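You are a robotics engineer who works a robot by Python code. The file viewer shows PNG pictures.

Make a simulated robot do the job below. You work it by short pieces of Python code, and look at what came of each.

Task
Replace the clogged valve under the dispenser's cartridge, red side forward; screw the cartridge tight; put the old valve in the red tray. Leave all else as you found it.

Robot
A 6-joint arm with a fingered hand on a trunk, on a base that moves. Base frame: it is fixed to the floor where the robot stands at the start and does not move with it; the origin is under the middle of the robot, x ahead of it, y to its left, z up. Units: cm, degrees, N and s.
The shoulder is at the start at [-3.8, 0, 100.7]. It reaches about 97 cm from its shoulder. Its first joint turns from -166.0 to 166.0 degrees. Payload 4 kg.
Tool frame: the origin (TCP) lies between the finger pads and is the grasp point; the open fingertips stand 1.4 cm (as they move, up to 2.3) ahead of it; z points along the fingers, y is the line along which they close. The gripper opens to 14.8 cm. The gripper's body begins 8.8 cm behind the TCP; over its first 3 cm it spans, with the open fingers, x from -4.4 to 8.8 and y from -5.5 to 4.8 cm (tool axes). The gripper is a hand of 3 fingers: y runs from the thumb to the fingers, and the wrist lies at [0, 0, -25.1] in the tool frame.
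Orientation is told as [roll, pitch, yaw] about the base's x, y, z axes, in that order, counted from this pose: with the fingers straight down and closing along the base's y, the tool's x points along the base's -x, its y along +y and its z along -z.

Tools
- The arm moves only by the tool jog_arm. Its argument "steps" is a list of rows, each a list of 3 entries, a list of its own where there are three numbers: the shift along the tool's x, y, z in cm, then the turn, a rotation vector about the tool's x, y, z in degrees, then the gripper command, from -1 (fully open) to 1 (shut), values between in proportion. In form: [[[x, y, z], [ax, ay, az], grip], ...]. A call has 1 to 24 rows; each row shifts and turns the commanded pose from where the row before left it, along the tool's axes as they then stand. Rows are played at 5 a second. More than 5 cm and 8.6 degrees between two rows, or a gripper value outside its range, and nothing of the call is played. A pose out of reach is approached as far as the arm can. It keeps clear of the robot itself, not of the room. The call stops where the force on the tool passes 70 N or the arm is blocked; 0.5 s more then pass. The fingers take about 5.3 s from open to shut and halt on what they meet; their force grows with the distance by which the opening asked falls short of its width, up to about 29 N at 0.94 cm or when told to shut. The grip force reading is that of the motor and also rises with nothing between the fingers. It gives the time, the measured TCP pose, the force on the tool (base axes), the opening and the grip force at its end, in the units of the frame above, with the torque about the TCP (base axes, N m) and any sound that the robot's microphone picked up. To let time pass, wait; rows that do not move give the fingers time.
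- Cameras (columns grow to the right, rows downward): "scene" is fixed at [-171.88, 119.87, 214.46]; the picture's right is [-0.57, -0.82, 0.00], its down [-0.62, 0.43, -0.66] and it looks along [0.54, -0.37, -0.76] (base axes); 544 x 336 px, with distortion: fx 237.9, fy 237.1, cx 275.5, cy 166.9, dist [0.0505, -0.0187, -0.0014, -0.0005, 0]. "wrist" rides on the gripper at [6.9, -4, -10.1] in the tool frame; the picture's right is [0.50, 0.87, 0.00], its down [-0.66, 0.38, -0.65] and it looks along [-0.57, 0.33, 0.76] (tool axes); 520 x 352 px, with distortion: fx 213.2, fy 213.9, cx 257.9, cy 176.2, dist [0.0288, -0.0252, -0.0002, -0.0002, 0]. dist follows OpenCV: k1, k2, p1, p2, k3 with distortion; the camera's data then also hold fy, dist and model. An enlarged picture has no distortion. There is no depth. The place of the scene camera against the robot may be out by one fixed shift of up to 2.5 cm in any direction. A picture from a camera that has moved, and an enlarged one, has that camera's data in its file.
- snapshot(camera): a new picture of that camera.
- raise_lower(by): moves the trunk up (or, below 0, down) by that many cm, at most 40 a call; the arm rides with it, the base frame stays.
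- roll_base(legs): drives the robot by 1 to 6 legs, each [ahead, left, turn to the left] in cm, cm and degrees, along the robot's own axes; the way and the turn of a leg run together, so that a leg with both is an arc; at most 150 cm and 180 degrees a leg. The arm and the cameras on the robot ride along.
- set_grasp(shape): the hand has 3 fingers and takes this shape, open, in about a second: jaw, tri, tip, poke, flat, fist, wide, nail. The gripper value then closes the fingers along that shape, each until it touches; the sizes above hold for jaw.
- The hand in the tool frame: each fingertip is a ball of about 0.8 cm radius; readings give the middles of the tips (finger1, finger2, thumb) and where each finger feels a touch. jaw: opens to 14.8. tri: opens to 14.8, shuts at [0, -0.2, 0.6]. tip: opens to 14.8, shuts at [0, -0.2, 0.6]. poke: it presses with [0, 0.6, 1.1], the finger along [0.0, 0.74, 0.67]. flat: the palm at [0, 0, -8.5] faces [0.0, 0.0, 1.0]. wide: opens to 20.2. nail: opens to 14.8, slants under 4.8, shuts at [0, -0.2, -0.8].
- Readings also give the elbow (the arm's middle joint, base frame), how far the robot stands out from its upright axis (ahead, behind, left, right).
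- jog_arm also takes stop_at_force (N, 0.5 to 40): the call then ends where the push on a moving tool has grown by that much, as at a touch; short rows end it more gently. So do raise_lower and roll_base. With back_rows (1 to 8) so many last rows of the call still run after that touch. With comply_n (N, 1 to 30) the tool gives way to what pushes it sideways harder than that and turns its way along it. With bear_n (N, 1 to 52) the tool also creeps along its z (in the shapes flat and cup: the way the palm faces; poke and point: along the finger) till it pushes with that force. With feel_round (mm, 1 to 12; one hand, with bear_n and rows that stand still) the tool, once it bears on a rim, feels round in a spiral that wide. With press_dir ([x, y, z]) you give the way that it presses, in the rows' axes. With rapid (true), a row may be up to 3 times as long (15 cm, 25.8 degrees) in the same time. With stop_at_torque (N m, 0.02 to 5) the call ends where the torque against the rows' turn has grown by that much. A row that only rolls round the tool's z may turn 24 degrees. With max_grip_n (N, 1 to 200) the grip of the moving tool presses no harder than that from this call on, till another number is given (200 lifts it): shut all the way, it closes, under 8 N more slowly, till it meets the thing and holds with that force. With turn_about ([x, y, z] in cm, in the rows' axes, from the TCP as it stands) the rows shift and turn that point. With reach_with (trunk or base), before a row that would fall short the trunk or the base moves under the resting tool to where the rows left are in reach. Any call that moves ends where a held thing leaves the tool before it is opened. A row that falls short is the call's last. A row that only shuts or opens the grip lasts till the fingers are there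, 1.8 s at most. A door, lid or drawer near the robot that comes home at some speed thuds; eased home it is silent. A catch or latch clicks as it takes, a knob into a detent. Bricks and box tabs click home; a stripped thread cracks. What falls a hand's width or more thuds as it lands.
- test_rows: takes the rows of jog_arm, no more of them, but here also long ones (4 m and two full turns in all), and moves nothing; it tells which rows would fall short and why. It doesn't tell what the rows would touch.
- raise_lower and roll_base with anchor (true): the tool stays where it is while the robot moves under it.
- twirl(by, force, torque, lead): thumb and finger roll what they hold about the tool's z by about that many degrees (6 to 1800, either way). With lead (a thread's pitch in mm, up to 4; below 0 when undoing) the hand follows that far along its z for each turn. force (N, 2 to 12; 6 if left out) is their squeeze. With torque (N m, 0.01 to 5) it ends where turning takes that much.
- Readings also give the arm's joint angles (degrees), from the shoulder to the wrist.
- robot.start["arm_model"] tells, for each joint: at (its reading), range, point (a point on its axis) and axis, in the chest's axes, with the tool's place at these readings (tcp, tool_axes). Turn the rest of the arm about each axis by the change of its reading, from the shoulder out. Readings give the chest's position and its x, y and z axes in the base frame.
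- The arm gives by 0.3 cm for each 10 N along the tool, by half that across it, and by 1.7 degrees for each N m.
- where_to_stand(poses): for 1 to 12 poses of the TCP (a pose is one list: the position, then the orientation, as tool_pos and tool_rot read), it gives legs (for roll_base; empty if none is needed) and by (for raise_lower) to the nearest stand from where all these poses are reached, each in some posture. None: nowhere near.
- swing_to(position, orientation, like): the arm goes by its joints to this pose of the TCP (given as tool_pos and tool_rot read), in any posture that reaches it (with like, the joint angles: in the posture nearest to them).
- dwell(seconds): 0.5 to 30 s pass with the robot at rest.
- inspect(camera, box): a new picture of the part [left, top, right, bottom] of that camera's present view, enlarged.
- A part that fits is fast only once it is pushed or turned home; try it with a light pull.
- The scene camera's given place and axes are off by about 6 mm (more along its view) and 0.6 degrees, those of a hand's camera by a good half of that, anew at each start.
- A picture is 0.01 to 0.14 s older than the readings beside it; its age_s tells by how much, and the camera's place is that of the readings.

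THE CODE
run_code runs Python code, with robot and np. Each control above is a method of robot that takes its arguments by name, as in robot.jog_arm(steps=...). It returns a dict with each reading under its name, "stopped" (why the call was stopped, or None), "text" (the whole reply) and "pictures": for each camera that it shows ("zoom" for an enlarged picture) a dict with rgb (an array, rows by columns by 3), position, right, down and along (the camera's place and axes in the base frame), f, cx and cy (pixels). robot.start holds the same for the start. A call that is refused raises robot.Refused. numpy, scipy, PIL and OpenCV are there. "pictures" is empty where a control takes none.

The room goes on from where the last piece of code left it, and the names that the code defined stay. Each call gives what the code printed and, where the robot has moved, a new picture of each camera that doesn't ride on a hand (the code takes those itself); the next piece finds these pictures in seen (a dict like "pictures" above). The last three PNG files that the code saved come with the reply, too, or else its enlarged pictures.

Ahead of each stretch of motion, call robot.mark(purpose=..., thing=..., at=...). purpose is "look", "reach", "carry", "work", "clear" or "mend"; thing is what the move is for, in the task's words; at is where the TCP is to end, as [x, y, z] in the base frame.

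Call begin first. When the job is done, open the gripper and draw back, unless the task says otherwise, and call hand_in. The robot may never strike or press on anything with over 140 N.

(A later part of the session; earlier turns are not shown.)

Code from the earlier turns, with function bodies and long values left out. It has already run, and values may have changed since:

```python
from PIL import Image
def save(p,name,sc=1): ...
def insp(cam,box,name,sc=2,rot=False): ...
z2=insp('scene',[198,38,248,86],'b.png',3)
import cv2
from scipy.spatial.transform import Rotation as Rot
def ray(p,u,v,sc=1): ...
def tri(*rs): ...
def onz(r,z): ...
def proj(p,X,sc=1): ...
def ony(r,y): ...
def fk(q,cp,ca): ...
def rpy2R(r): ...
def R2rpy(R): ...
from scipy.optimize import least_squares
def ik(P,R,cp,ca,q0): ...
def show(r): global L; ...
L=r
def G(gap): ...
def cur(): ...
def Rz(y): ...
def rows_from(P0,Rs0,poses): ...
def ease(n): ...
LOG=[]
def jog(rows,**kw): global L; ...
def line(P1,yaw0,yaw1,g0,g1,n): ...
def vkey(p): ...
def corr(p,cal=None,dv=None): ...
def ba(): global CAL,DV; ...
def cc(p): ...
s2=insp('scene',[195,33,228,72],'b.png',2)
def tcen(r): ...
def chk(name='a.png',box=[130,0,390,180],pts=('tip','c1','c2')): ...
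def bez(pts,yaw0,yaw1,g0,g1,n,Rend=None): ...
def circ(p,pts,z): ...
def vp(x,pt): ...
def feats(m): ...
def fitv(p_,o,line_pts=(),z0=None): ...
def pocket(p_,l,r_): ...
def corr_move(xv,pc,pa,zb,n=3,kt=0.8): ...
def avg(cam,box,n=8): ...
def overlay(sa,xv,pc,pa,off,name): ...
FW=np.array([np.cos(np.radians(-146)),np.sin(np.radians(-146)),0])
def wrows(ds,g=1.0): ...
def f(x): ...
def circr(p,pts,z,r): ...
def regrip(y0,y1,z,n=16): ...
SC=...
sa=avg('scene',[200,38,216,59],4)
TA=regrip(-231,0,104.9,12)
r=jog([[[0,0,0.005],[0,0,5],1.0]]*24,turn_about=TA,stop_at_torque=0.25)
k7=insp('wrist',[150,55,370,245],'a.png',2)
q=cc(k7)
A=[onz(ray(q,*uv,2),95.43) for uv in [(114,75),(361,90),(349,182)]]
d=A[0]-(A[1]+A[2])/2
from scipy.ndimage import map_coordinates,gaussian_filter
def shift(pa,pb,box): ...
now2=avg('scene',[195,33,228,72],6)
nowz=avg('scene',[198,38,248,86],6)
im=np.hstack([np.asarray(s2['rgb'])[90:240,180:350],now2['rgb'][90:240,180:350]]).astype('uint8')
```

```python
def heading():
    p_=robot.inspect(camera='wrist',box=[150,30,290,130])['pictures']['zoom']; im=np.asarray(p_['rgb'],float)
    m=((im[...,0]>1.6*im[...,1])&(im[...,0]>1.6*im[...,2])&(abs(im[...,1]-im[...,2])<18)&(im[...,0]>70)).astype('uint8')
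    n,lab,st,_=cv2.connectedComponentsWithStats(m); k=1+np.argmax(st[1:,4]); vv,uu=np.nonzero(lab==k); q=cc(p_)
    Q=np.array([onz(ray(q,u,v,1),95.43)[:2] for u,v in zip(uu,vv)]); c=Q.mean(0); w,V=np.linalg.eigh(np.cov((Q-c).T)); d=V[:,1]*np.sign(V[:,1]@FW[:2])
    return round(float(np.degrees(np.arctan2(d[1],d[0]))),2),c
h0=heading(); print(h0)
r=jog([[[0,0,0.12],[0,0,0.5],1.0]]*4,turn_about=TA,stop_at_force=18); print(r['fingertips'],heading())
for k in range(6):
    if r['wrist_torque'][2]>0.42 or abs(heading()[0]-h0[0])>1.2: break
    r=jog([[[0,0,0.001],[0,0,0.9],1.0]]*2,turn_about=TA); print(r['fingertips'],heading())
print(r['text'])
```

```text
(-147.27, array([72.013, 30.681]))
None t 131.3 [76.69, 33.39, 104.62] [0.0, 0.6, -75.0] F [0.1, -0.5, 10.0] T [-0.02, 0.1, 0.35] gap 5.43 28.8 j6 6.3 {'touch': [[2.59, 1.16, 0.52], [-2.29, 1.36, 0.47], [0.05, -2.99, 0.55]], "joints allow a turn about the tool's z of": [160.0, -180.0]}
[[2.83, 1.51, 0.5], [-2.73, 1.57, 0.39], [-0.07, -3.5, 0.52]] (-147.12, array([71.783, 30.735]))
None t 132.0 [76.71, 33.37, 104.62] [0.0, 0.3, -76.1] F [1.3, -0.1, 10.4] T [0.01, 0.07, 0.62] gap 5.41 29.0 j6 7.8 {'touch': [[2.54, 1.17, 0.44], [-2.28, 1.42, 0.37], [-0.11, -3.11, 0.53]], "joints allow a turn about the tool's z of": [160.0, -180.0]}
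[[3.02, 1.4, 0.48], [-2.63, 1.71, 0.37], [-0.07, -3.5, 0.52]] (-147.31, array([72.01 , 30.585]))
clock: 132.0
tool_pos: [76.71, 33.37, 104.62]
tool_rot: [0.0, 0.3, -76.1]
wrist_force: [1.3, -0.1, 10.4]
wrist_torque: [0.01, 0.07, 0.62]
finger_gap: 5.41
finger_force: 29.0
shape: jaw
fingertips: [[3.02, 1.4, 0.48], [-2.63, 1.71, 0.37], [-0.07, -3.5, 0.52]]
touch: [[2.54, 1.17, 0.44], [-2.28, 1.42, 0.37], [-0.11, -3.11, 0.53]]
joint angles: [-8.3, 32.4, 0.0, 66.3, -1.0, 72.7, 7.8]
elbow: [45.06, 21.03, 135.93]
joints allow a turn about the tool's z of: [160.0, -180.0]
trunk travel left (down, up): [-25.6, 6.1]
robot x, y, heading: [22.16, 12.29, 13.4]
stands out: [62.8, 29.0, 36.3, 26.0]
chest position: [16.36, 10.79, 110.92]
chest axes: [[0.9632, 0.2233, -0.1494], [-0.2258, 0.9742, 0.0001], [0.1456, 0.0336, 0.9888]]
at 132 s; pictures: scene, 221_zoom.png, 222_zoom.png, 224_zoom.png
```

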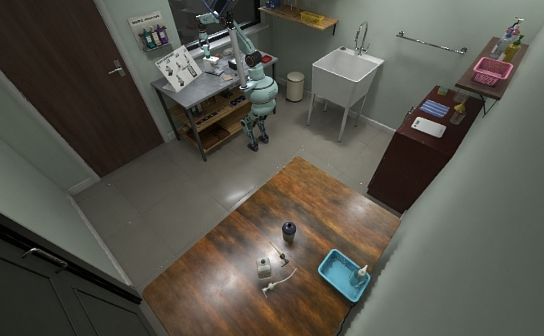

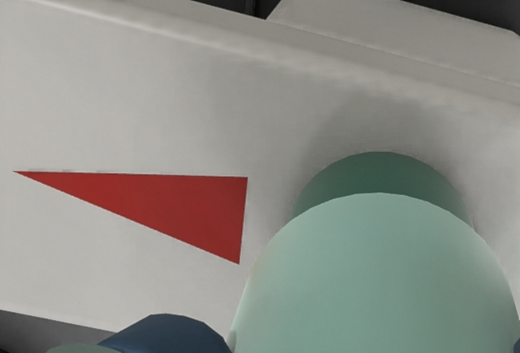

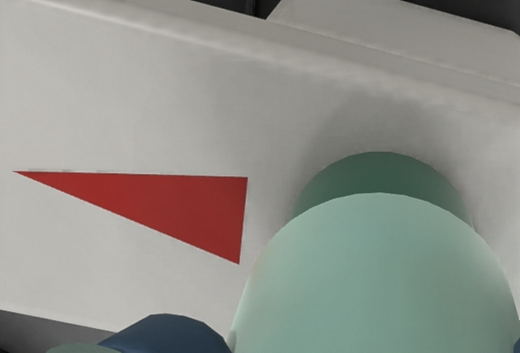

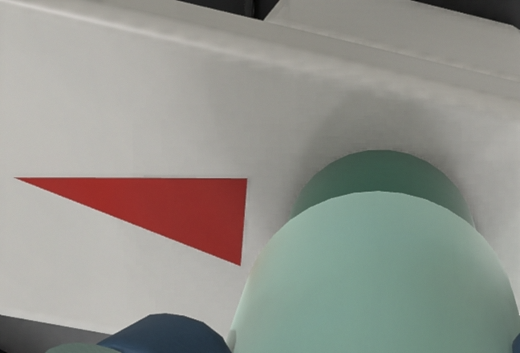

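```python
robot.mark(purpose='clear',thing="dispenser's cartridge",at=[76.7,33.4,111])
r=jog([[[0,0,-0.3],[0,0,-2],1.0],[[0,0,0],[0,0,0],G(7.8)]]+[[[0,0,-d],[0,0,0],G(7.8)] for d in (1,2,2,1.5)])
robot.mark(purpose='reach',thing="old valve",at=[53.5,15.3,83.85])
y0=L['tool_rot'][2]
rows=bez([[73,31,114],[53,15.5,112],[53.5,15.3,100],[53.5,15.3,86.6]],y0,-62,G(7.8),G(3.2),16)
print(robot.test_rows(steps=rows)['text'])
r=jog(rows)
o2=insp('wrist',[200,80,320,190],'a.png',3)
s3=insp('scene',[195,33,228,72],'b.png',2)
```

```text
None t 134.4 [76.8, 33.54, 110.84] [0.0, 0.5, -75.1] F [0.0, -0.6, 0.3] T [-0.03, -0.01, 0.02] gap 7.83 0.0 j6 6.6 {"joints allow a turn about the tool's z of": [160.0, -180.0]}
every row is in reach
fingertips at the last pose, as now bent (base frame): [[53.5, 20.0, 86.2], [57.4, 12.8, 86.2], [49.2, 13.1, 86.2]]
None t 138.0 [53.43, 15.33, 86.67] [-0.3, 0.0, -62.5] F [-0.7, 0.5, 0.3] T [0.0, 0.01, 0.0] gap 3.02 0.2 j6 -23.8 {"joints allow a turn about the tool's z of": [190.0, -150.0]}
a.png (353, 520, 3) {'f': 689.8, 'cx': 253.2, 'cy': 308.5}
b.png (333, 544, 3) {'f': 2077.4, 'cx': 822.3, 'cy': 1152.3}
at 138 s; pictures: scene, a.png, b.png
```

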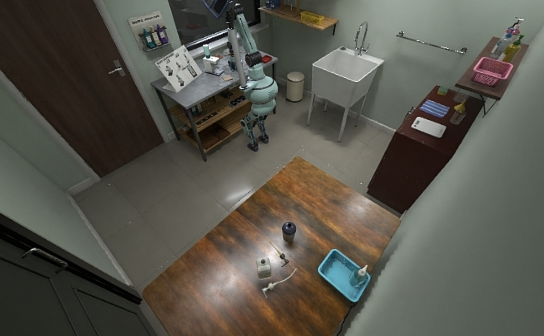

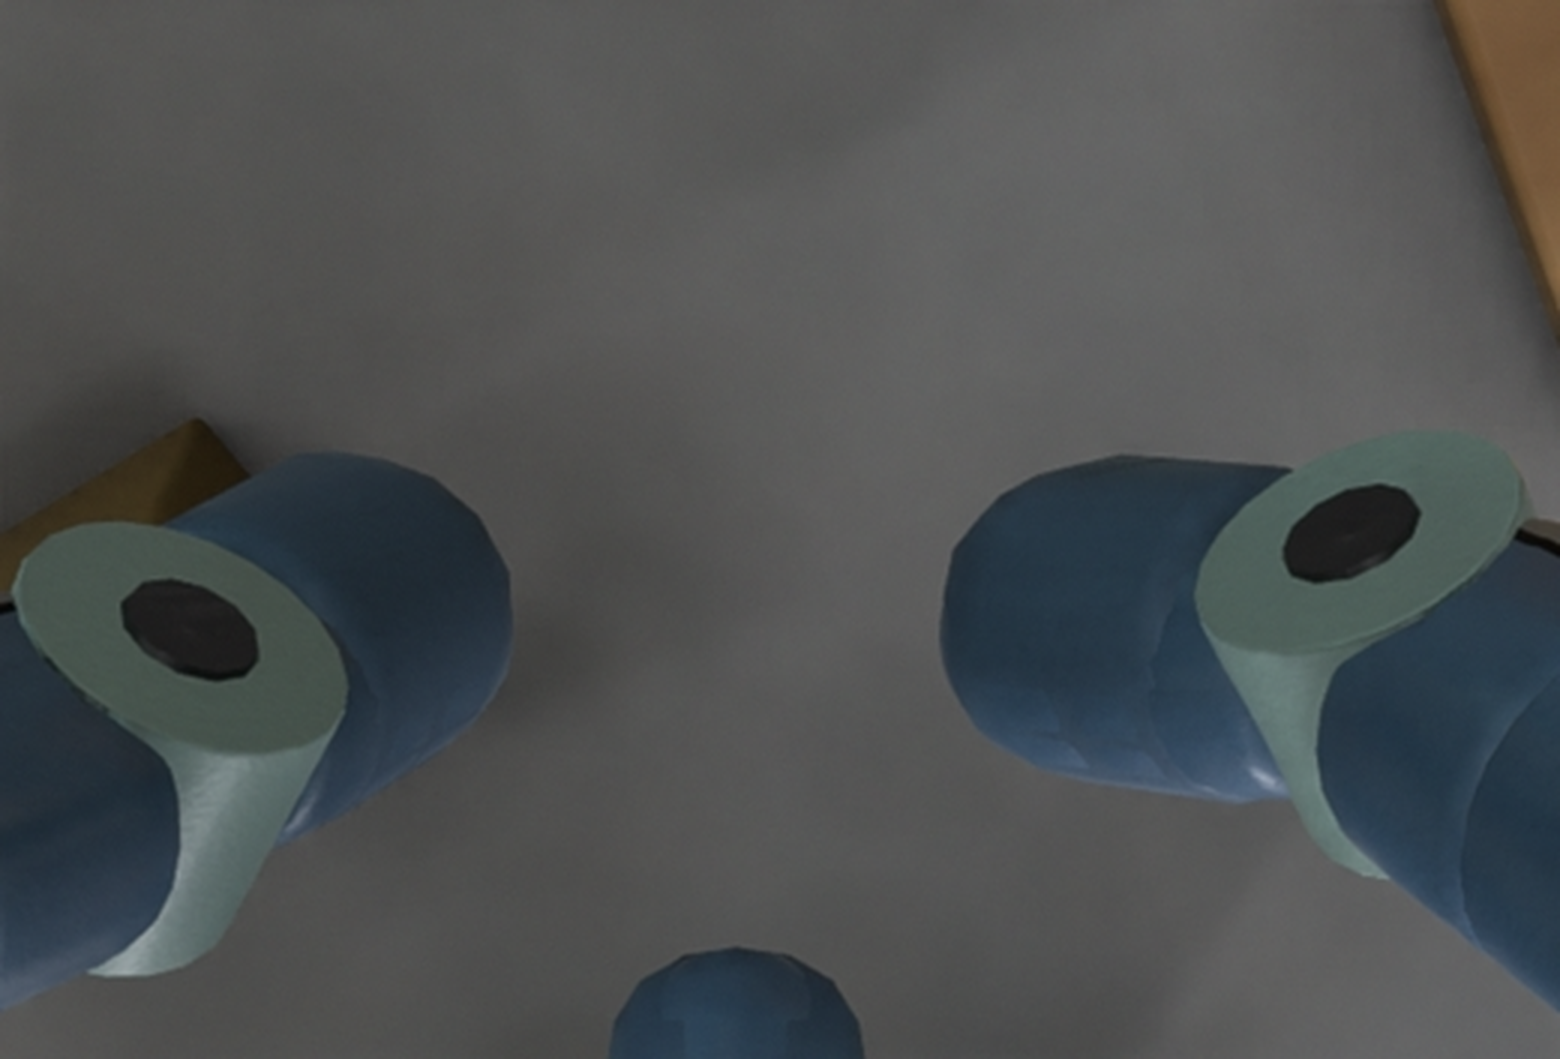

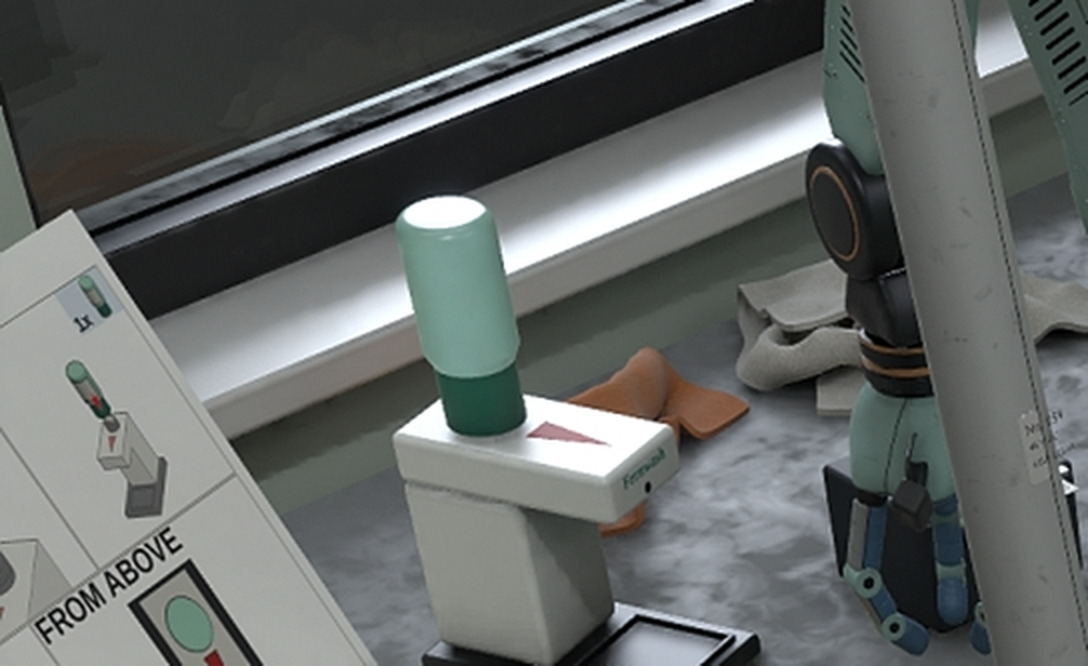

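```python
print(L['text'])
w6=robot.snapshot(camera='wrist')['pictures']['wrist']; save(w6,'a.png',3)
nz2=avg('scene',[198,38,248,86],4)
im=np.hstack([nowz['rgb'][150:333,240:460],nz2['rgb'][150:333,240:460]]).astype('uint8'); Image.fromarray(im).resize((1760,732),Image.LANCZOS).save('b.png')
o3=insp('wrist',[120,80,260,200],'c.png',3)
```

```text
clock: 138.0
tool_pos: [53.43, 15.33, 86.67]
tool_rot: [-0.3, 0.0, -62.5]
wrist_force: [-0.7, 0.5, 0.3]
wrist_torque: [0.0, 0.01, 0.0]
finger_gap: 3.02
finger_force: 0.2
shape: jaw
fingertips: [[1.95, 1.22, 0.58], [-1.99, 1.19, 0.65], [0.02, -2.37, 0.61]]
joint angles: [6.7, 16.1, 0.0, 135.4, 2.8, 20.3, -23.8]
elbow: [38.13, 14.39, 142.81]
joints allow a turn about the tool's z of: [190.0, -150.0]
trunk travel left (down, up): [-25.6, 6.1]
robot x, y, heading: [22.15, 12.29, 13.3]
stands out: [36.4, 29.0, 36.4, 26.0]
chest position: [16.48, 10.91, 110.88]
chest axes: [[0.9631, 0.2232, -0.1501], [-0.2258, 0.9742, 0.0], [0.1462, 0.0339, 0.9887]]
c.png (353, 520, 3) {'f': 632.3, 'cx': 459.5, 'cy': 282.7}
at 138 s; pictures: a.png, b.png, c.png
```

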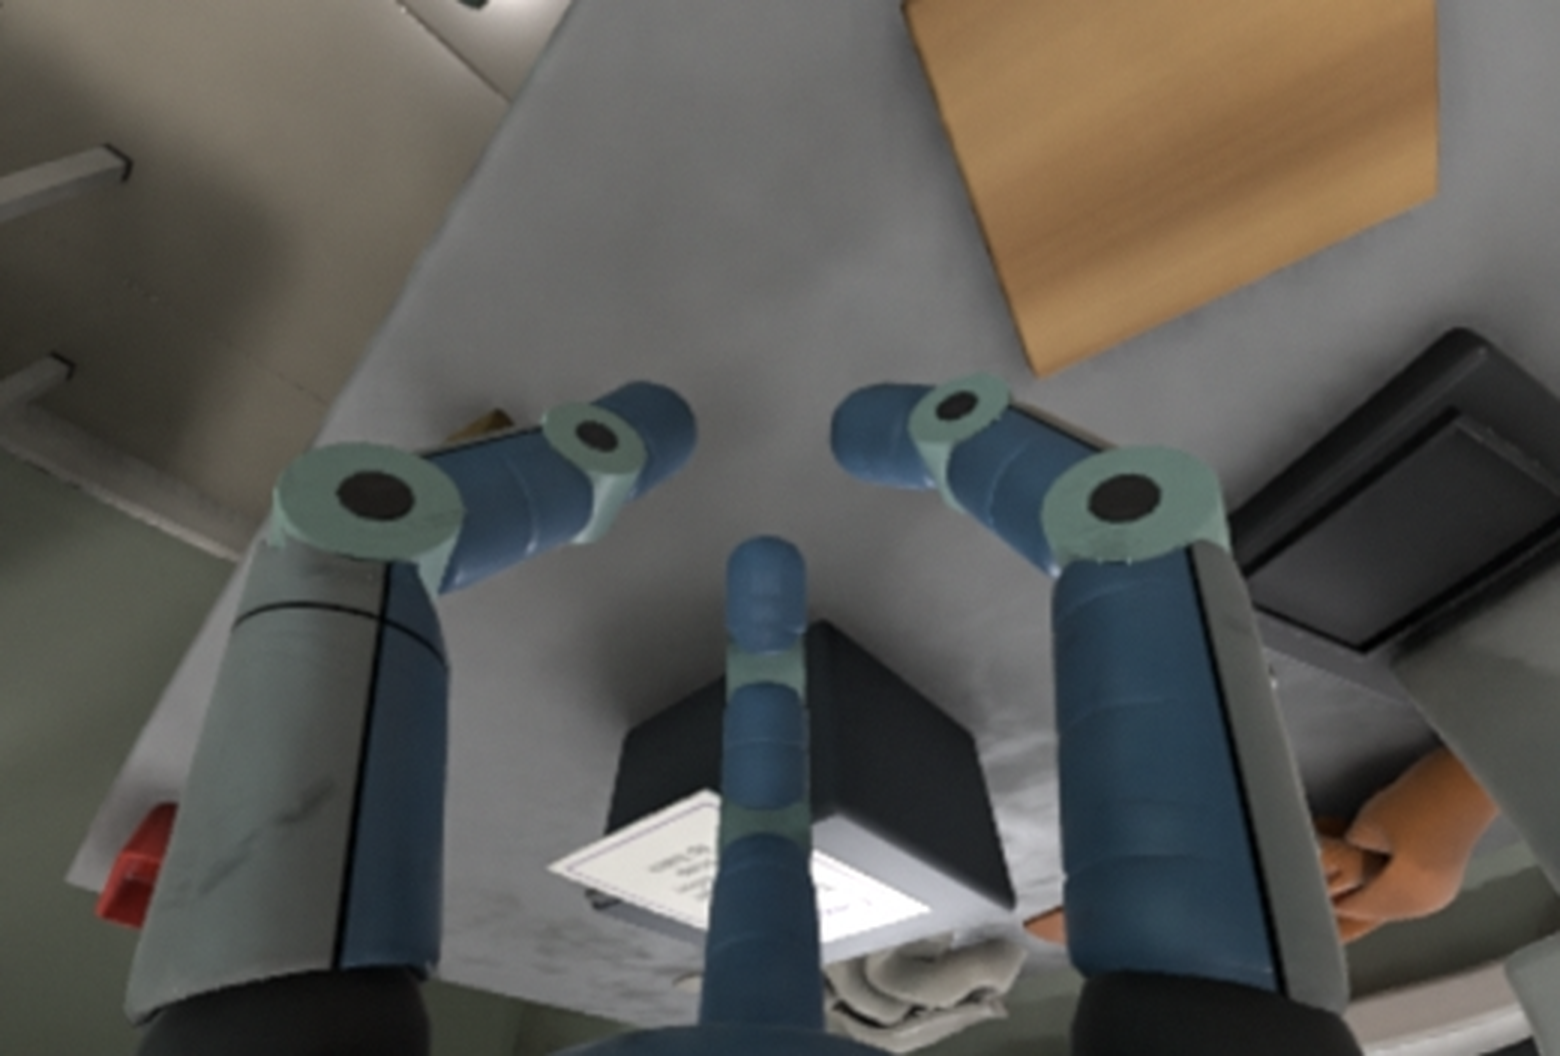

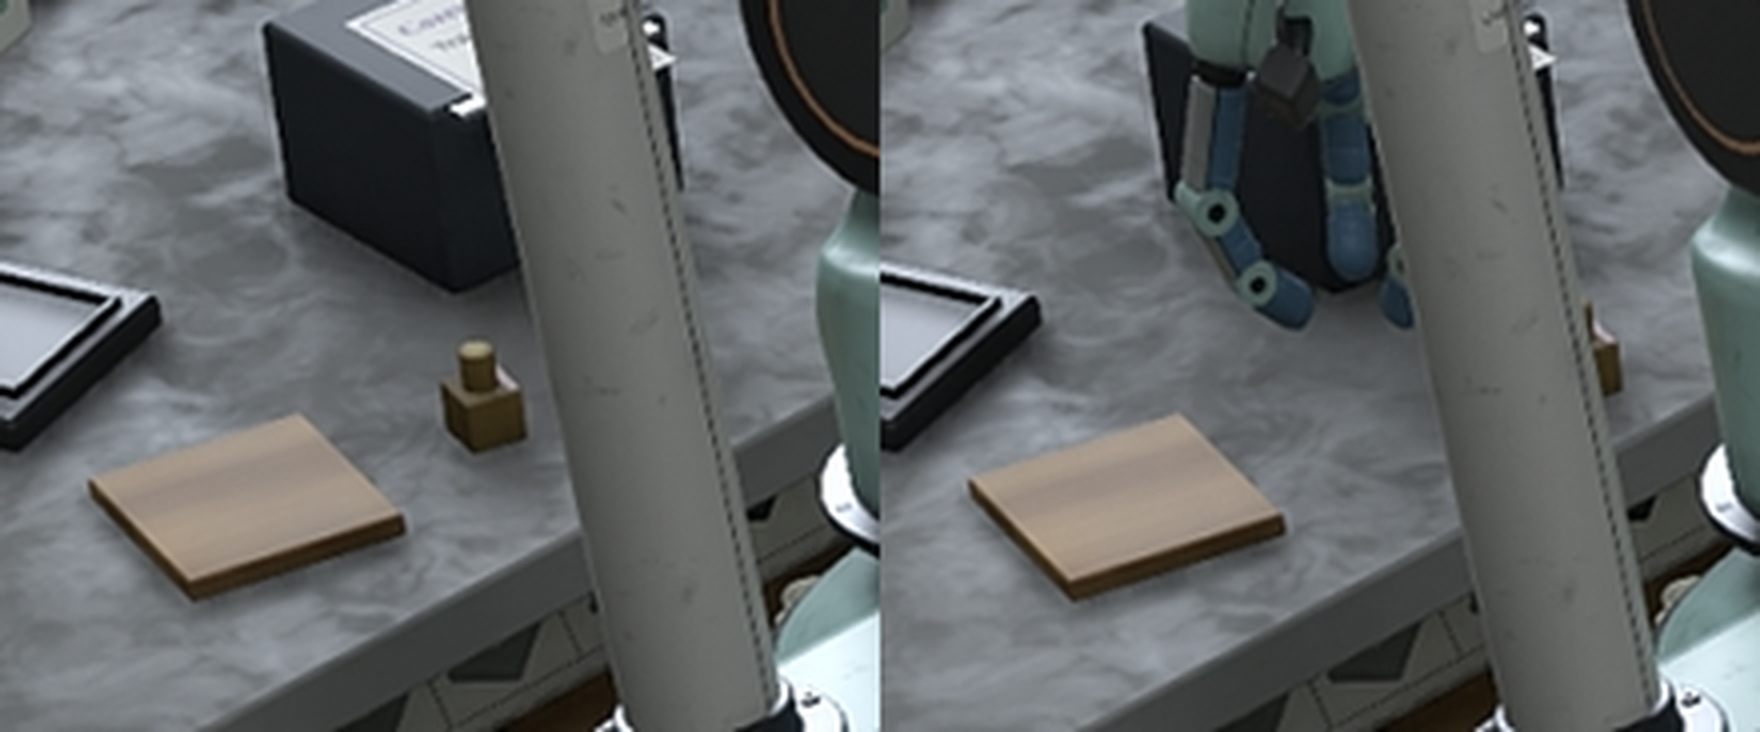

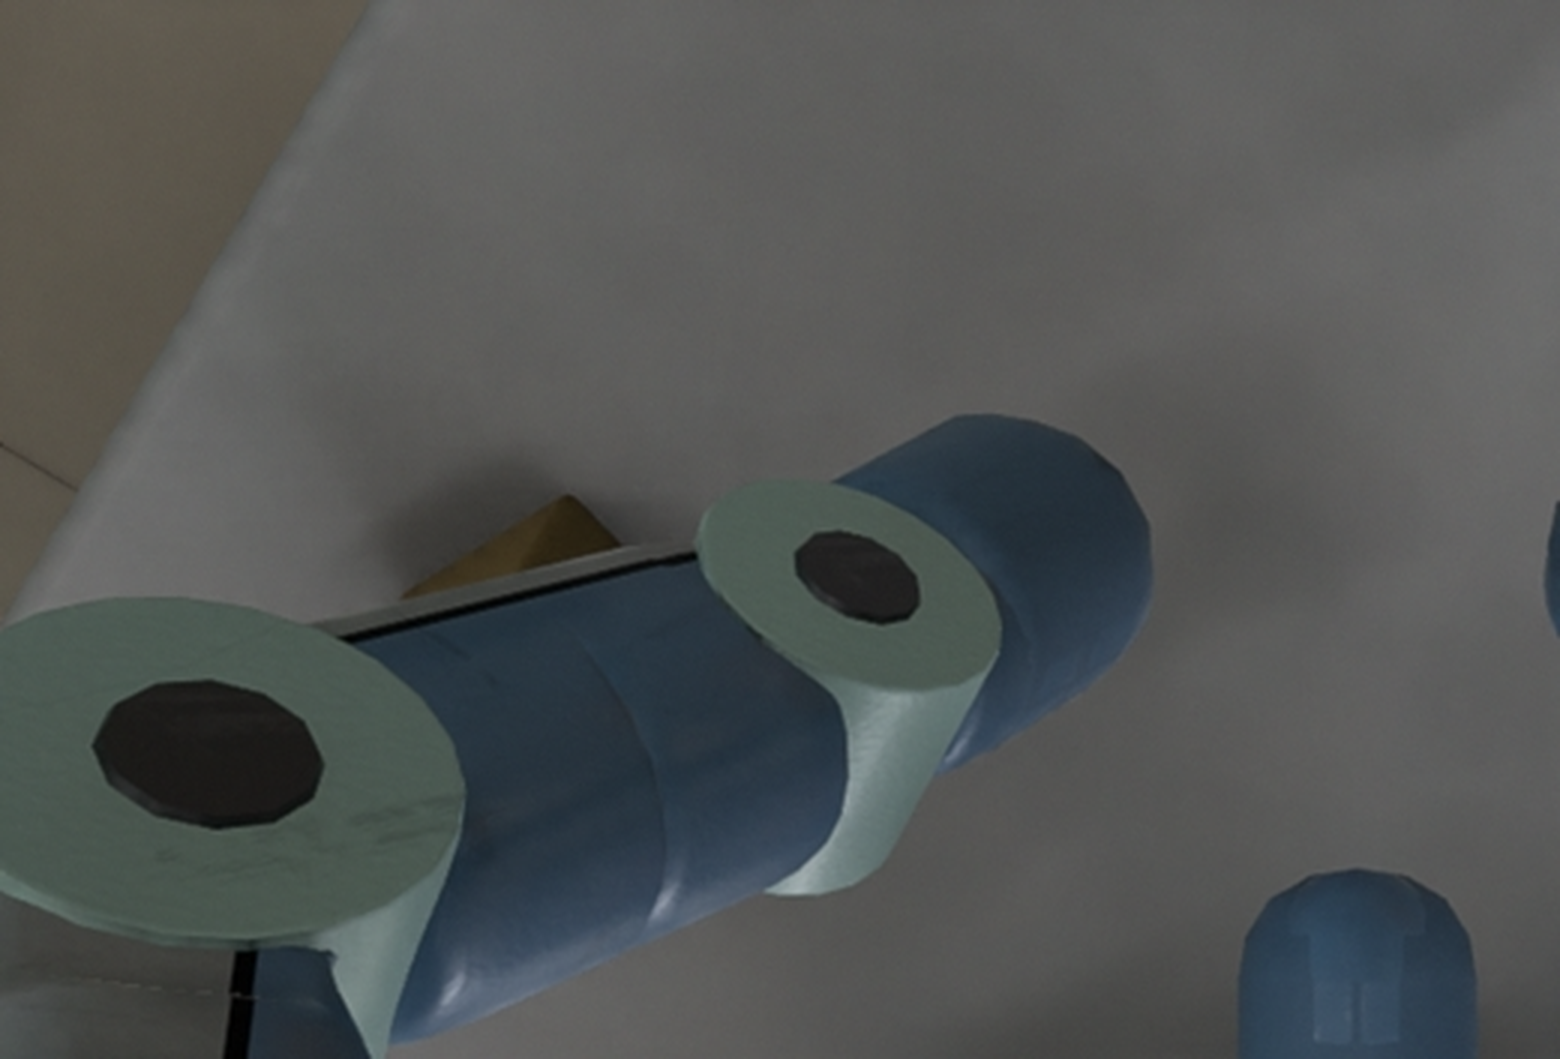

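```python
q=cc(o3); c0=onz(ray(q,568,491,3),80.3); e1=onz(ray(q,620,545,3),80.3)-c0; e2=onz(ray(q,430,578,3),80.3)-c0
e1/=np.linalg.norm(e1); e2/=np.linalg.norm(e2); print(c0,e1,e2); e2=np.array([e1[1],-e1[0],0]); OVP=c0+1.2*(e1+e2); print(OVP)
print('label corner',onz(ray(cc(w6),547,868,3),86.8))
robot.mark(purpose='mend',thing="old valve",at=[float(OVP[0]),float(OVP[1]),83.85])
rows=bez([[OVP[0],OVP[1],86.5]],-62.5,-62.5,G(3.2),G(3.2),6)
t=robot.test_rows(steps=rows)['text']; print(t)
if 'every row' in t and np.linalg.norm(OVP[:2]-onz(ray(cc(w6),547,868,3),86.8)[:2])>7:
    r=jog(rows)
    o4=insp('wrist',[200,80,320,190],'a.png',3)
    w7=robot.snapshot(camera='wrist')['pictures']['wrist']; save(w7,'b.png',2)
```

```text
[50.617  7.717 80.3  ] [ 0.999 -0.048  0.   ] [-0.029 -1.     0.   ]
[51.758  6.461 80.3  ]
label corner [63.438 -0.939 86.8  ]
every row is in reach
fingertips at the last pose, as now bent (base frame): [[51.9, 8.8, 86.0], [53.7, 5.2, 86.0], [49.6, 5.3, 86.0]]
None t 139.8 [51.86, 6.39, 86.64] [0.3, -0.1, -62.0] F [0.4, -0.6, 0.2] T [-0.04, 0.02, 0.02] gap 3.02 0.0 j6 -46.8 {"joints allow a turn about the tool's z of": [220.0, -120.0]}
a.png (353, 520, 3) {'f': 689.8, 'cx': 253.2, 'cy': 308.5}
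at 140 s; pictures: scene, a.png, b.png
```

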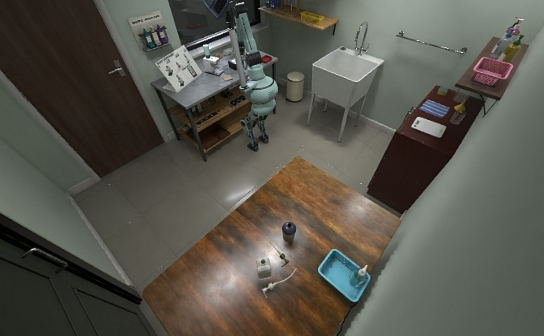

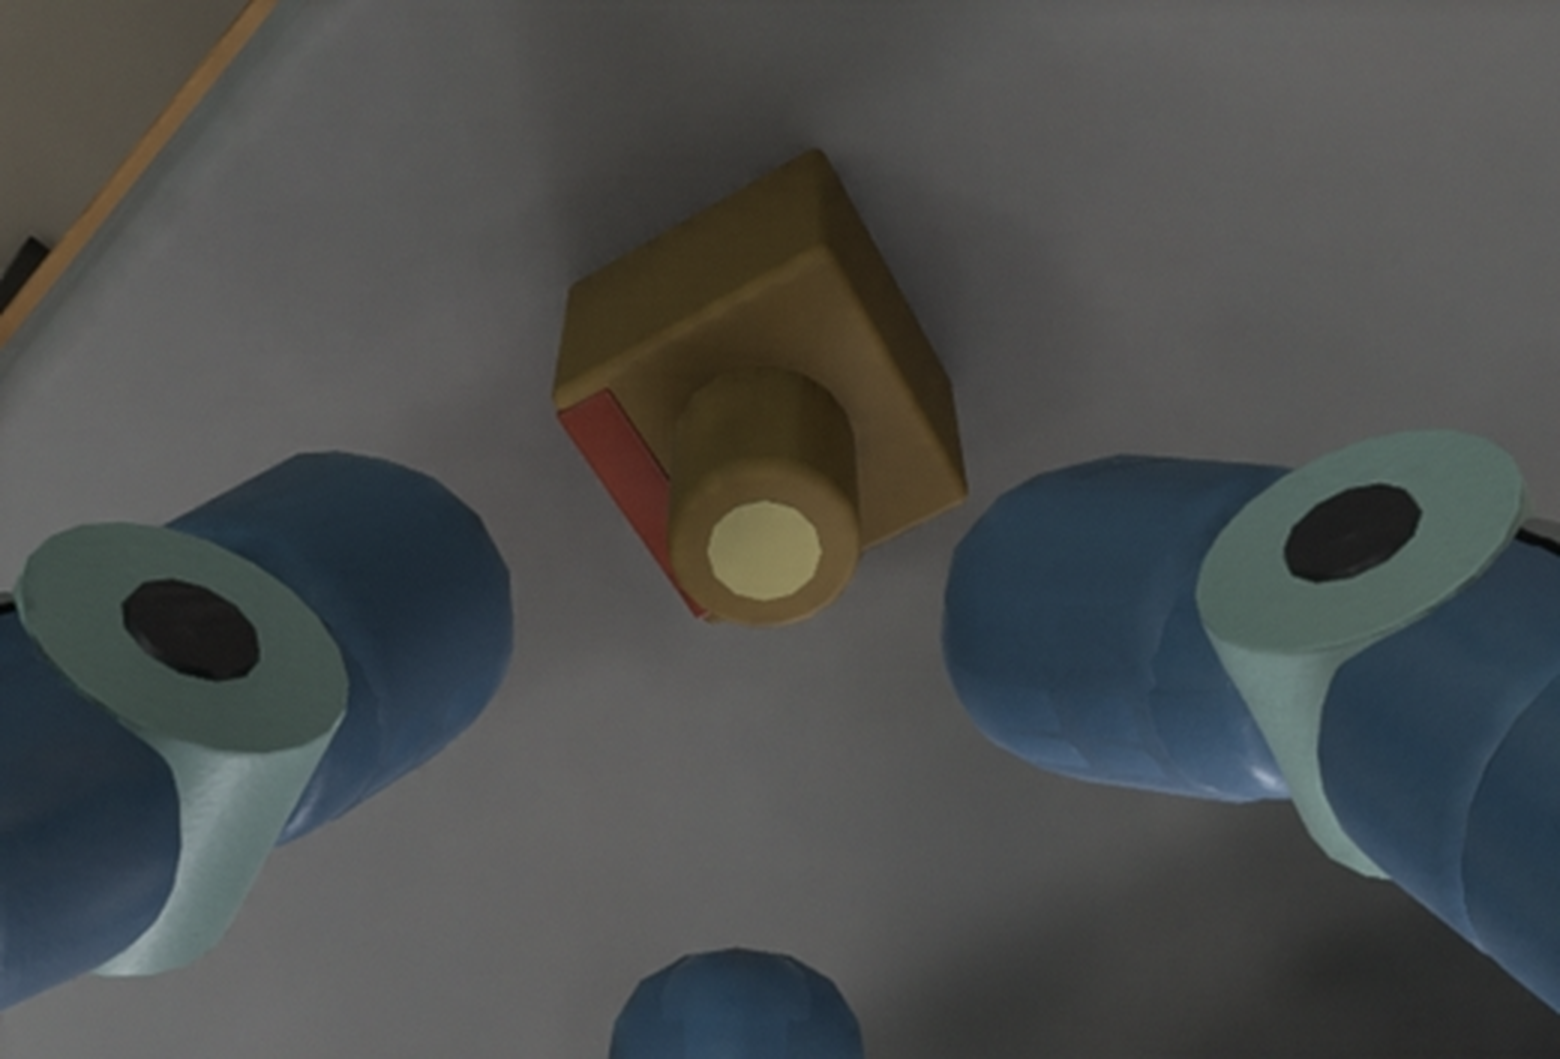

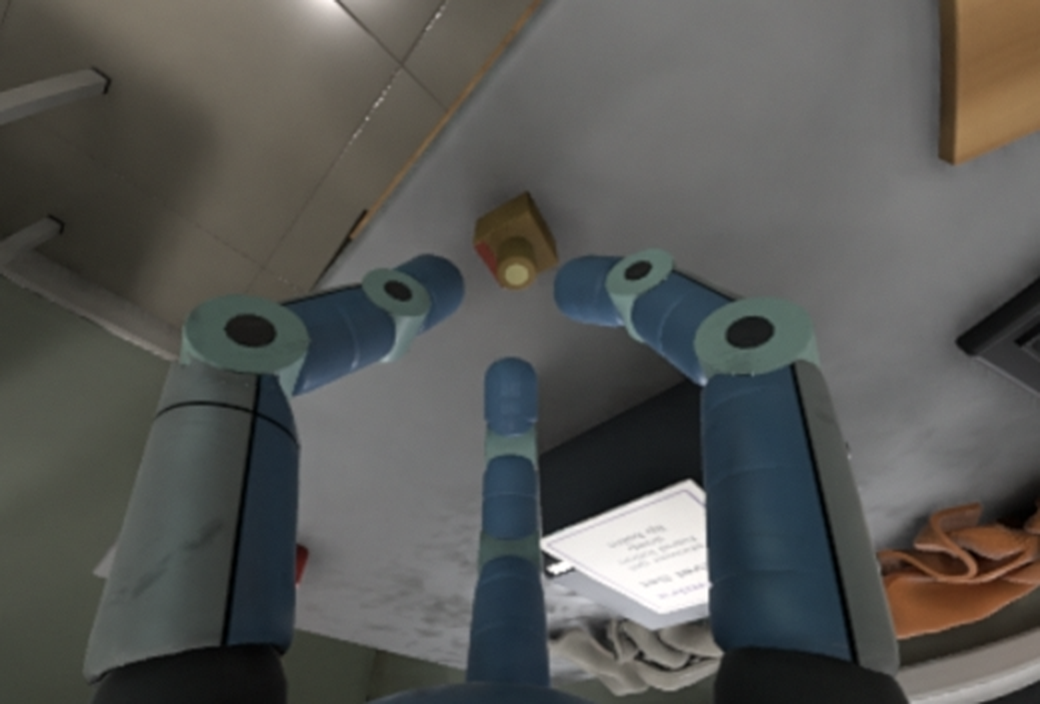

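```python
V=onz(ray(cc(o4),765,551,3),83.85); print(V,'label',onz(ray(cc(w7),692,480,2),86.8),onz(ray(cc(w7),540,541,2),86.8))
robot.mark(purpose='reach',thing="old valve",at=[float(V[0]),float(V[1]),83.8])
P,R=cur(); T=P[:2]+(V[:2]-P[:2])*0.7
rows=bez([[T[0],T[1],85.2],[T[0],T[1],83.85]],-62,-62,G(3.2),G(2.8),5)
r=jog(rows,stop_at_force=5)
P,R=cur(); d=np.r_[V[:2]-P[:2],0]; print(d); d=d*0.7 if np.linalg.norm(d)>0.12 else d*0
r=jog(wrows([d],G(2.3))+[[[0,0,0],[0,0,0],G(1.8)],[[0,0,0],[0,0,0],1.0],[[0,0,0],[0,0,0],1.0]],max_grip_n=15)
o5=insp('wrist',[200,80,320,190],'a.png',2)
s4=insp('scene',[252,46,278,68],'b.png',2)
```

```text
[51.665  6.577 83.85 ] label [62.272  8.518 86.8  ] [63.617  0.475 86.8  ]
None t 141.6 [51.64, 6.6, 83.66] [0.2, -0.2, -62.0] F [-0.2, -0.7, -0.1] T [-0.02, 0.02, 0.03] gap 2.74 0.1 j6 -49.3 {"joints allow a turn about the tool's z of": [220.0, -120.0]}
[ 0.025 -0.023  0.   ]
None t 143.6 [51.63, 6.6, 83.69] [0.2, -0.2, -62.0] F [-0.6, -0.4, 0.1] T [0.01, -0.02, -0.03] gap 1.1 14.7 j6 -49.3 {'mean force': [-0.18, 0.02, -0.03], 'touch': [[0.55, 0.43, 0.59], [-0.73, 0.41, 0.48], [-0.05, -0.5, 0.47]], "joints allow a turn about the tool's z of": [220.0, -120.0]}
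a.png (353, 520, 3) {'f': 689.8, 'cx': 253.2, 'cy': 308.5}
b.png (333, 544, 3) {'f': 3692.2, 'cx': 432.6, 'cy': 1857.3}
at 144 s; pictures: scene, a.png, b.png
```

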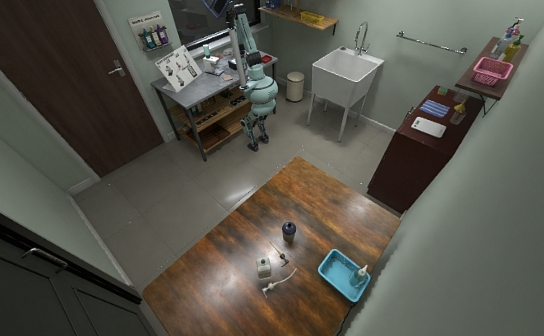

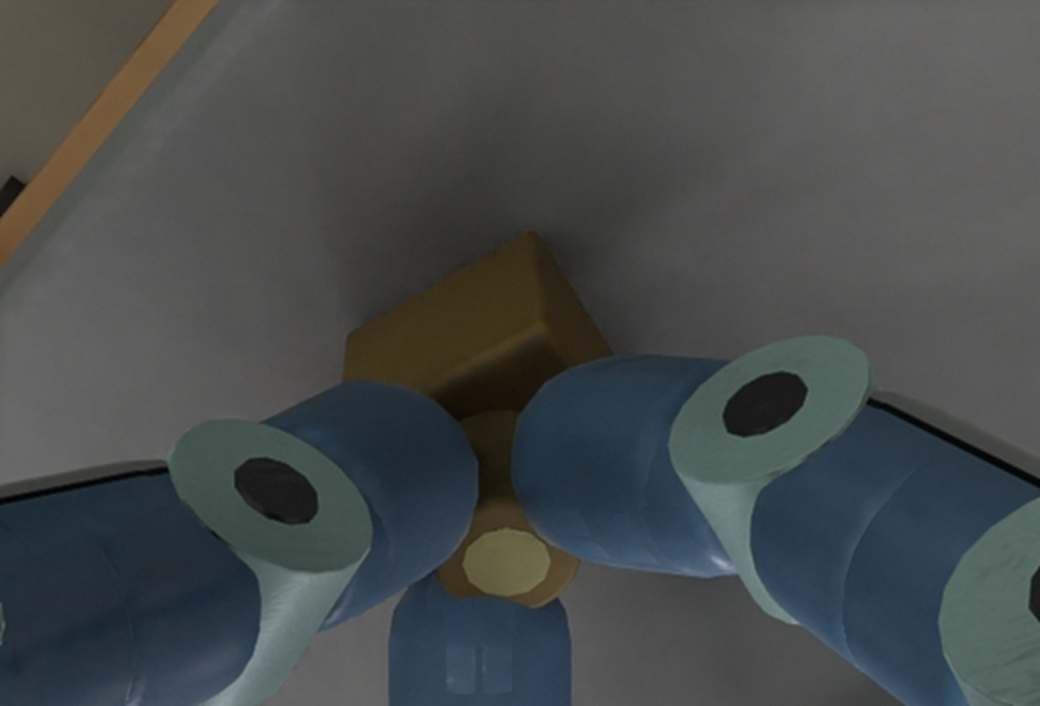

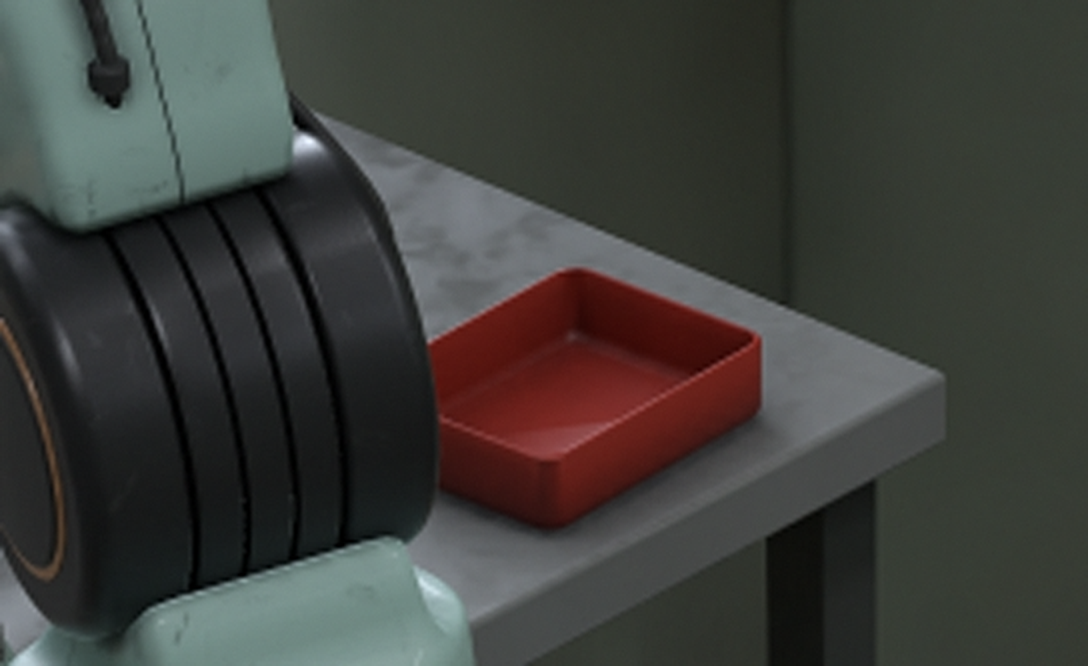

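```python
robot.mark(purpose='carry',thing="old valve",at=[63.6,-29.9,84.0])
rows=bez([[51.8,6.6,99],[55,0,97],[63.6,-29.9,97],[63.6,-29.9,88]],-62,-85,1,1,18)
print(robot.test_rows(steps=rows)['text'])
P,R=cur()
for rw in rows:
    P=P+R@rw[0]; R=R@Rot.from_rotvec(rw[1],degrees=True).as_matrix(); print(P.round(1),end=' ')
r=jog(rows)
o6=insp('wrist',[130,20,390,240],'a.png',3)
```

```text
every row is in reach
fingertips at the last pose, as now bent (base frame): [[63.9, -28.9, 87.5], [64.2, -31.1, 87.5], [62.5, -30.1, 87.5]]
[51.7  6.6 84.9] [51.8  6.4 87.3] [52.1  5.8 90.2] [52.7  4.3 92.7] [53.5  2.  94.4] [54.5 -0.6 95.4] [55.4 -3.4 95.9] [56.3 -6.3 96.1] [57.3 -9.1 96.1] [ 58.2 -12.   95.9] [ 59.1 -14.8  95.6] [ 59.9 -17.7  95.1] [ 60.8 -20.5  94.5] [ 61.6 -23.2  93.7] [ 62.4 -25.9  92.7] [ 63.1 -28.3  91.1] [ 63.5 -29.7  89.2] [ 63.6 -29.9  88. ] None t 147.7 [63.56, -29.77, 88.04] [-0.4, 0.1, -84.8] F [-0.5, 0.0, -0.1] T [0.0, -0.01, 0.04] gap 1.12 14.8 j6 -53.7 {'touch': [[0.61, 0.38, 0.5], [-0.71, 0.45, 0.43], [0.02, -0.46, 0.53]], "joints allow a turn about the tool's z of": [220.0, -120.0]}
a.png (353, 520, 3) {'f': 344.9, 'cx': 256.5, 'cy': 250.4}
at 148 s; pictures: scene, a.png
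```

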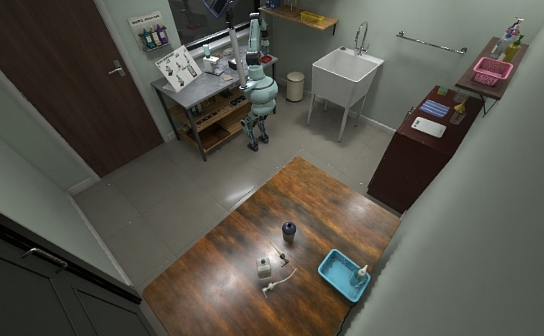

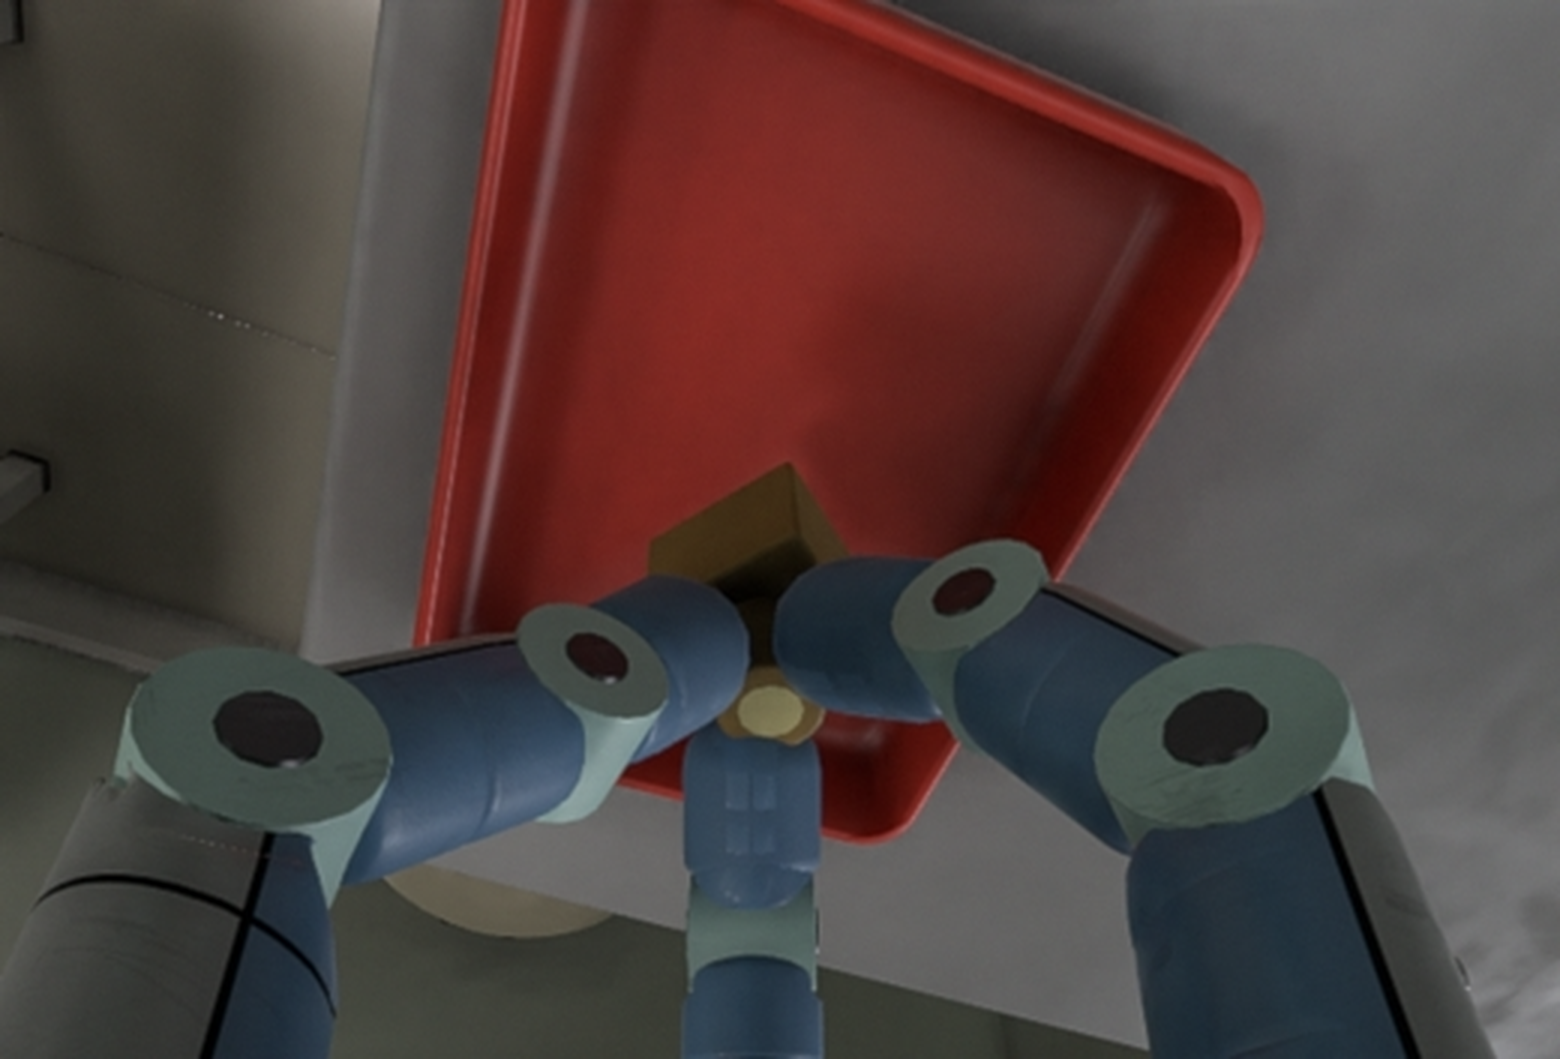

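```python
r=jog([[[0,0,0.5],[0,0,0],1.0]]*7+[[[0,0,0.15],[0,0,0],1.0]]*10,stop_at_force=2.5)
if r['stopped'] and r['tool_pos'][2]<84.6:
    robot.mark(purpose='clear',thing="old valve",at=[63.5,-29.8,100])
    r=jog([[[0,0,0],[0,0,0],G(3.2)]]+[[[0,0,-d],[0,0,0],G(g)] for d,g in zip((1,2,3,3,3,2.5,1.5),(3.6,4.2,4.8,5.4,6,6.6,7.2))],max_grip_n=200)
w8=robot.snapshot(camera='wrist')['pictures']['wrist']; save(w8,'a.png',2)
f1=insp('scene',[150,20,290,110],'b.png',2)
f2=insp('scene',[198,38,248,86],'c.png',2)
print([ (x['clock'],l) for x in LOG for l in x['text'].split('\n') if any(k in l.lower() for k in('sound','heard','crack','thud','click'))])
```

```text
stopped in row 12: the force on the tool changed by as much as was asked; the commanded pose now lies on the row's line, as far along as the tool got t 150.5 [63.54, -30.05, 84.1] [-0.2, 0.0, -84.9] F [0.5, 0.0, 1.2] T [0.0, -0.02, 0.0] gap 1.13 15.3 j6 -54.2 {'touch': [[0.59, 0.42, 0.44], [-0.67, 0.46, 0.52], [0.02, -0.56, 0.51]], "joints allow a turn about the tool's z of": [220.0, -110.0], 'stopped in row 12': "the force on the tool changed by as much as was asked; the commanded pose now lies on the row's line, as far along as the tool got"}
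None t 153.2 [63.68, -29.94, 100.17] [-0.2, -0.1, -84.9] F [1.1, -0.2, 0.5] T [0.0, -0.04, -0.01] gap 7.03 0.0 j6 -52.9 {"joints allow a turn about the tool's z of": [220.0, -120.0]}
b.png (333, 544, 3) {'f': 893.5, 'cx': 476.8, 'cy': 543.3}
c.png (333, 544, 3) {'f': 1681.2, 'cx': 638.1, 'cy': 899.3}
[]
at 153 s; pictures: scene, a.png, b.png, c.png
```

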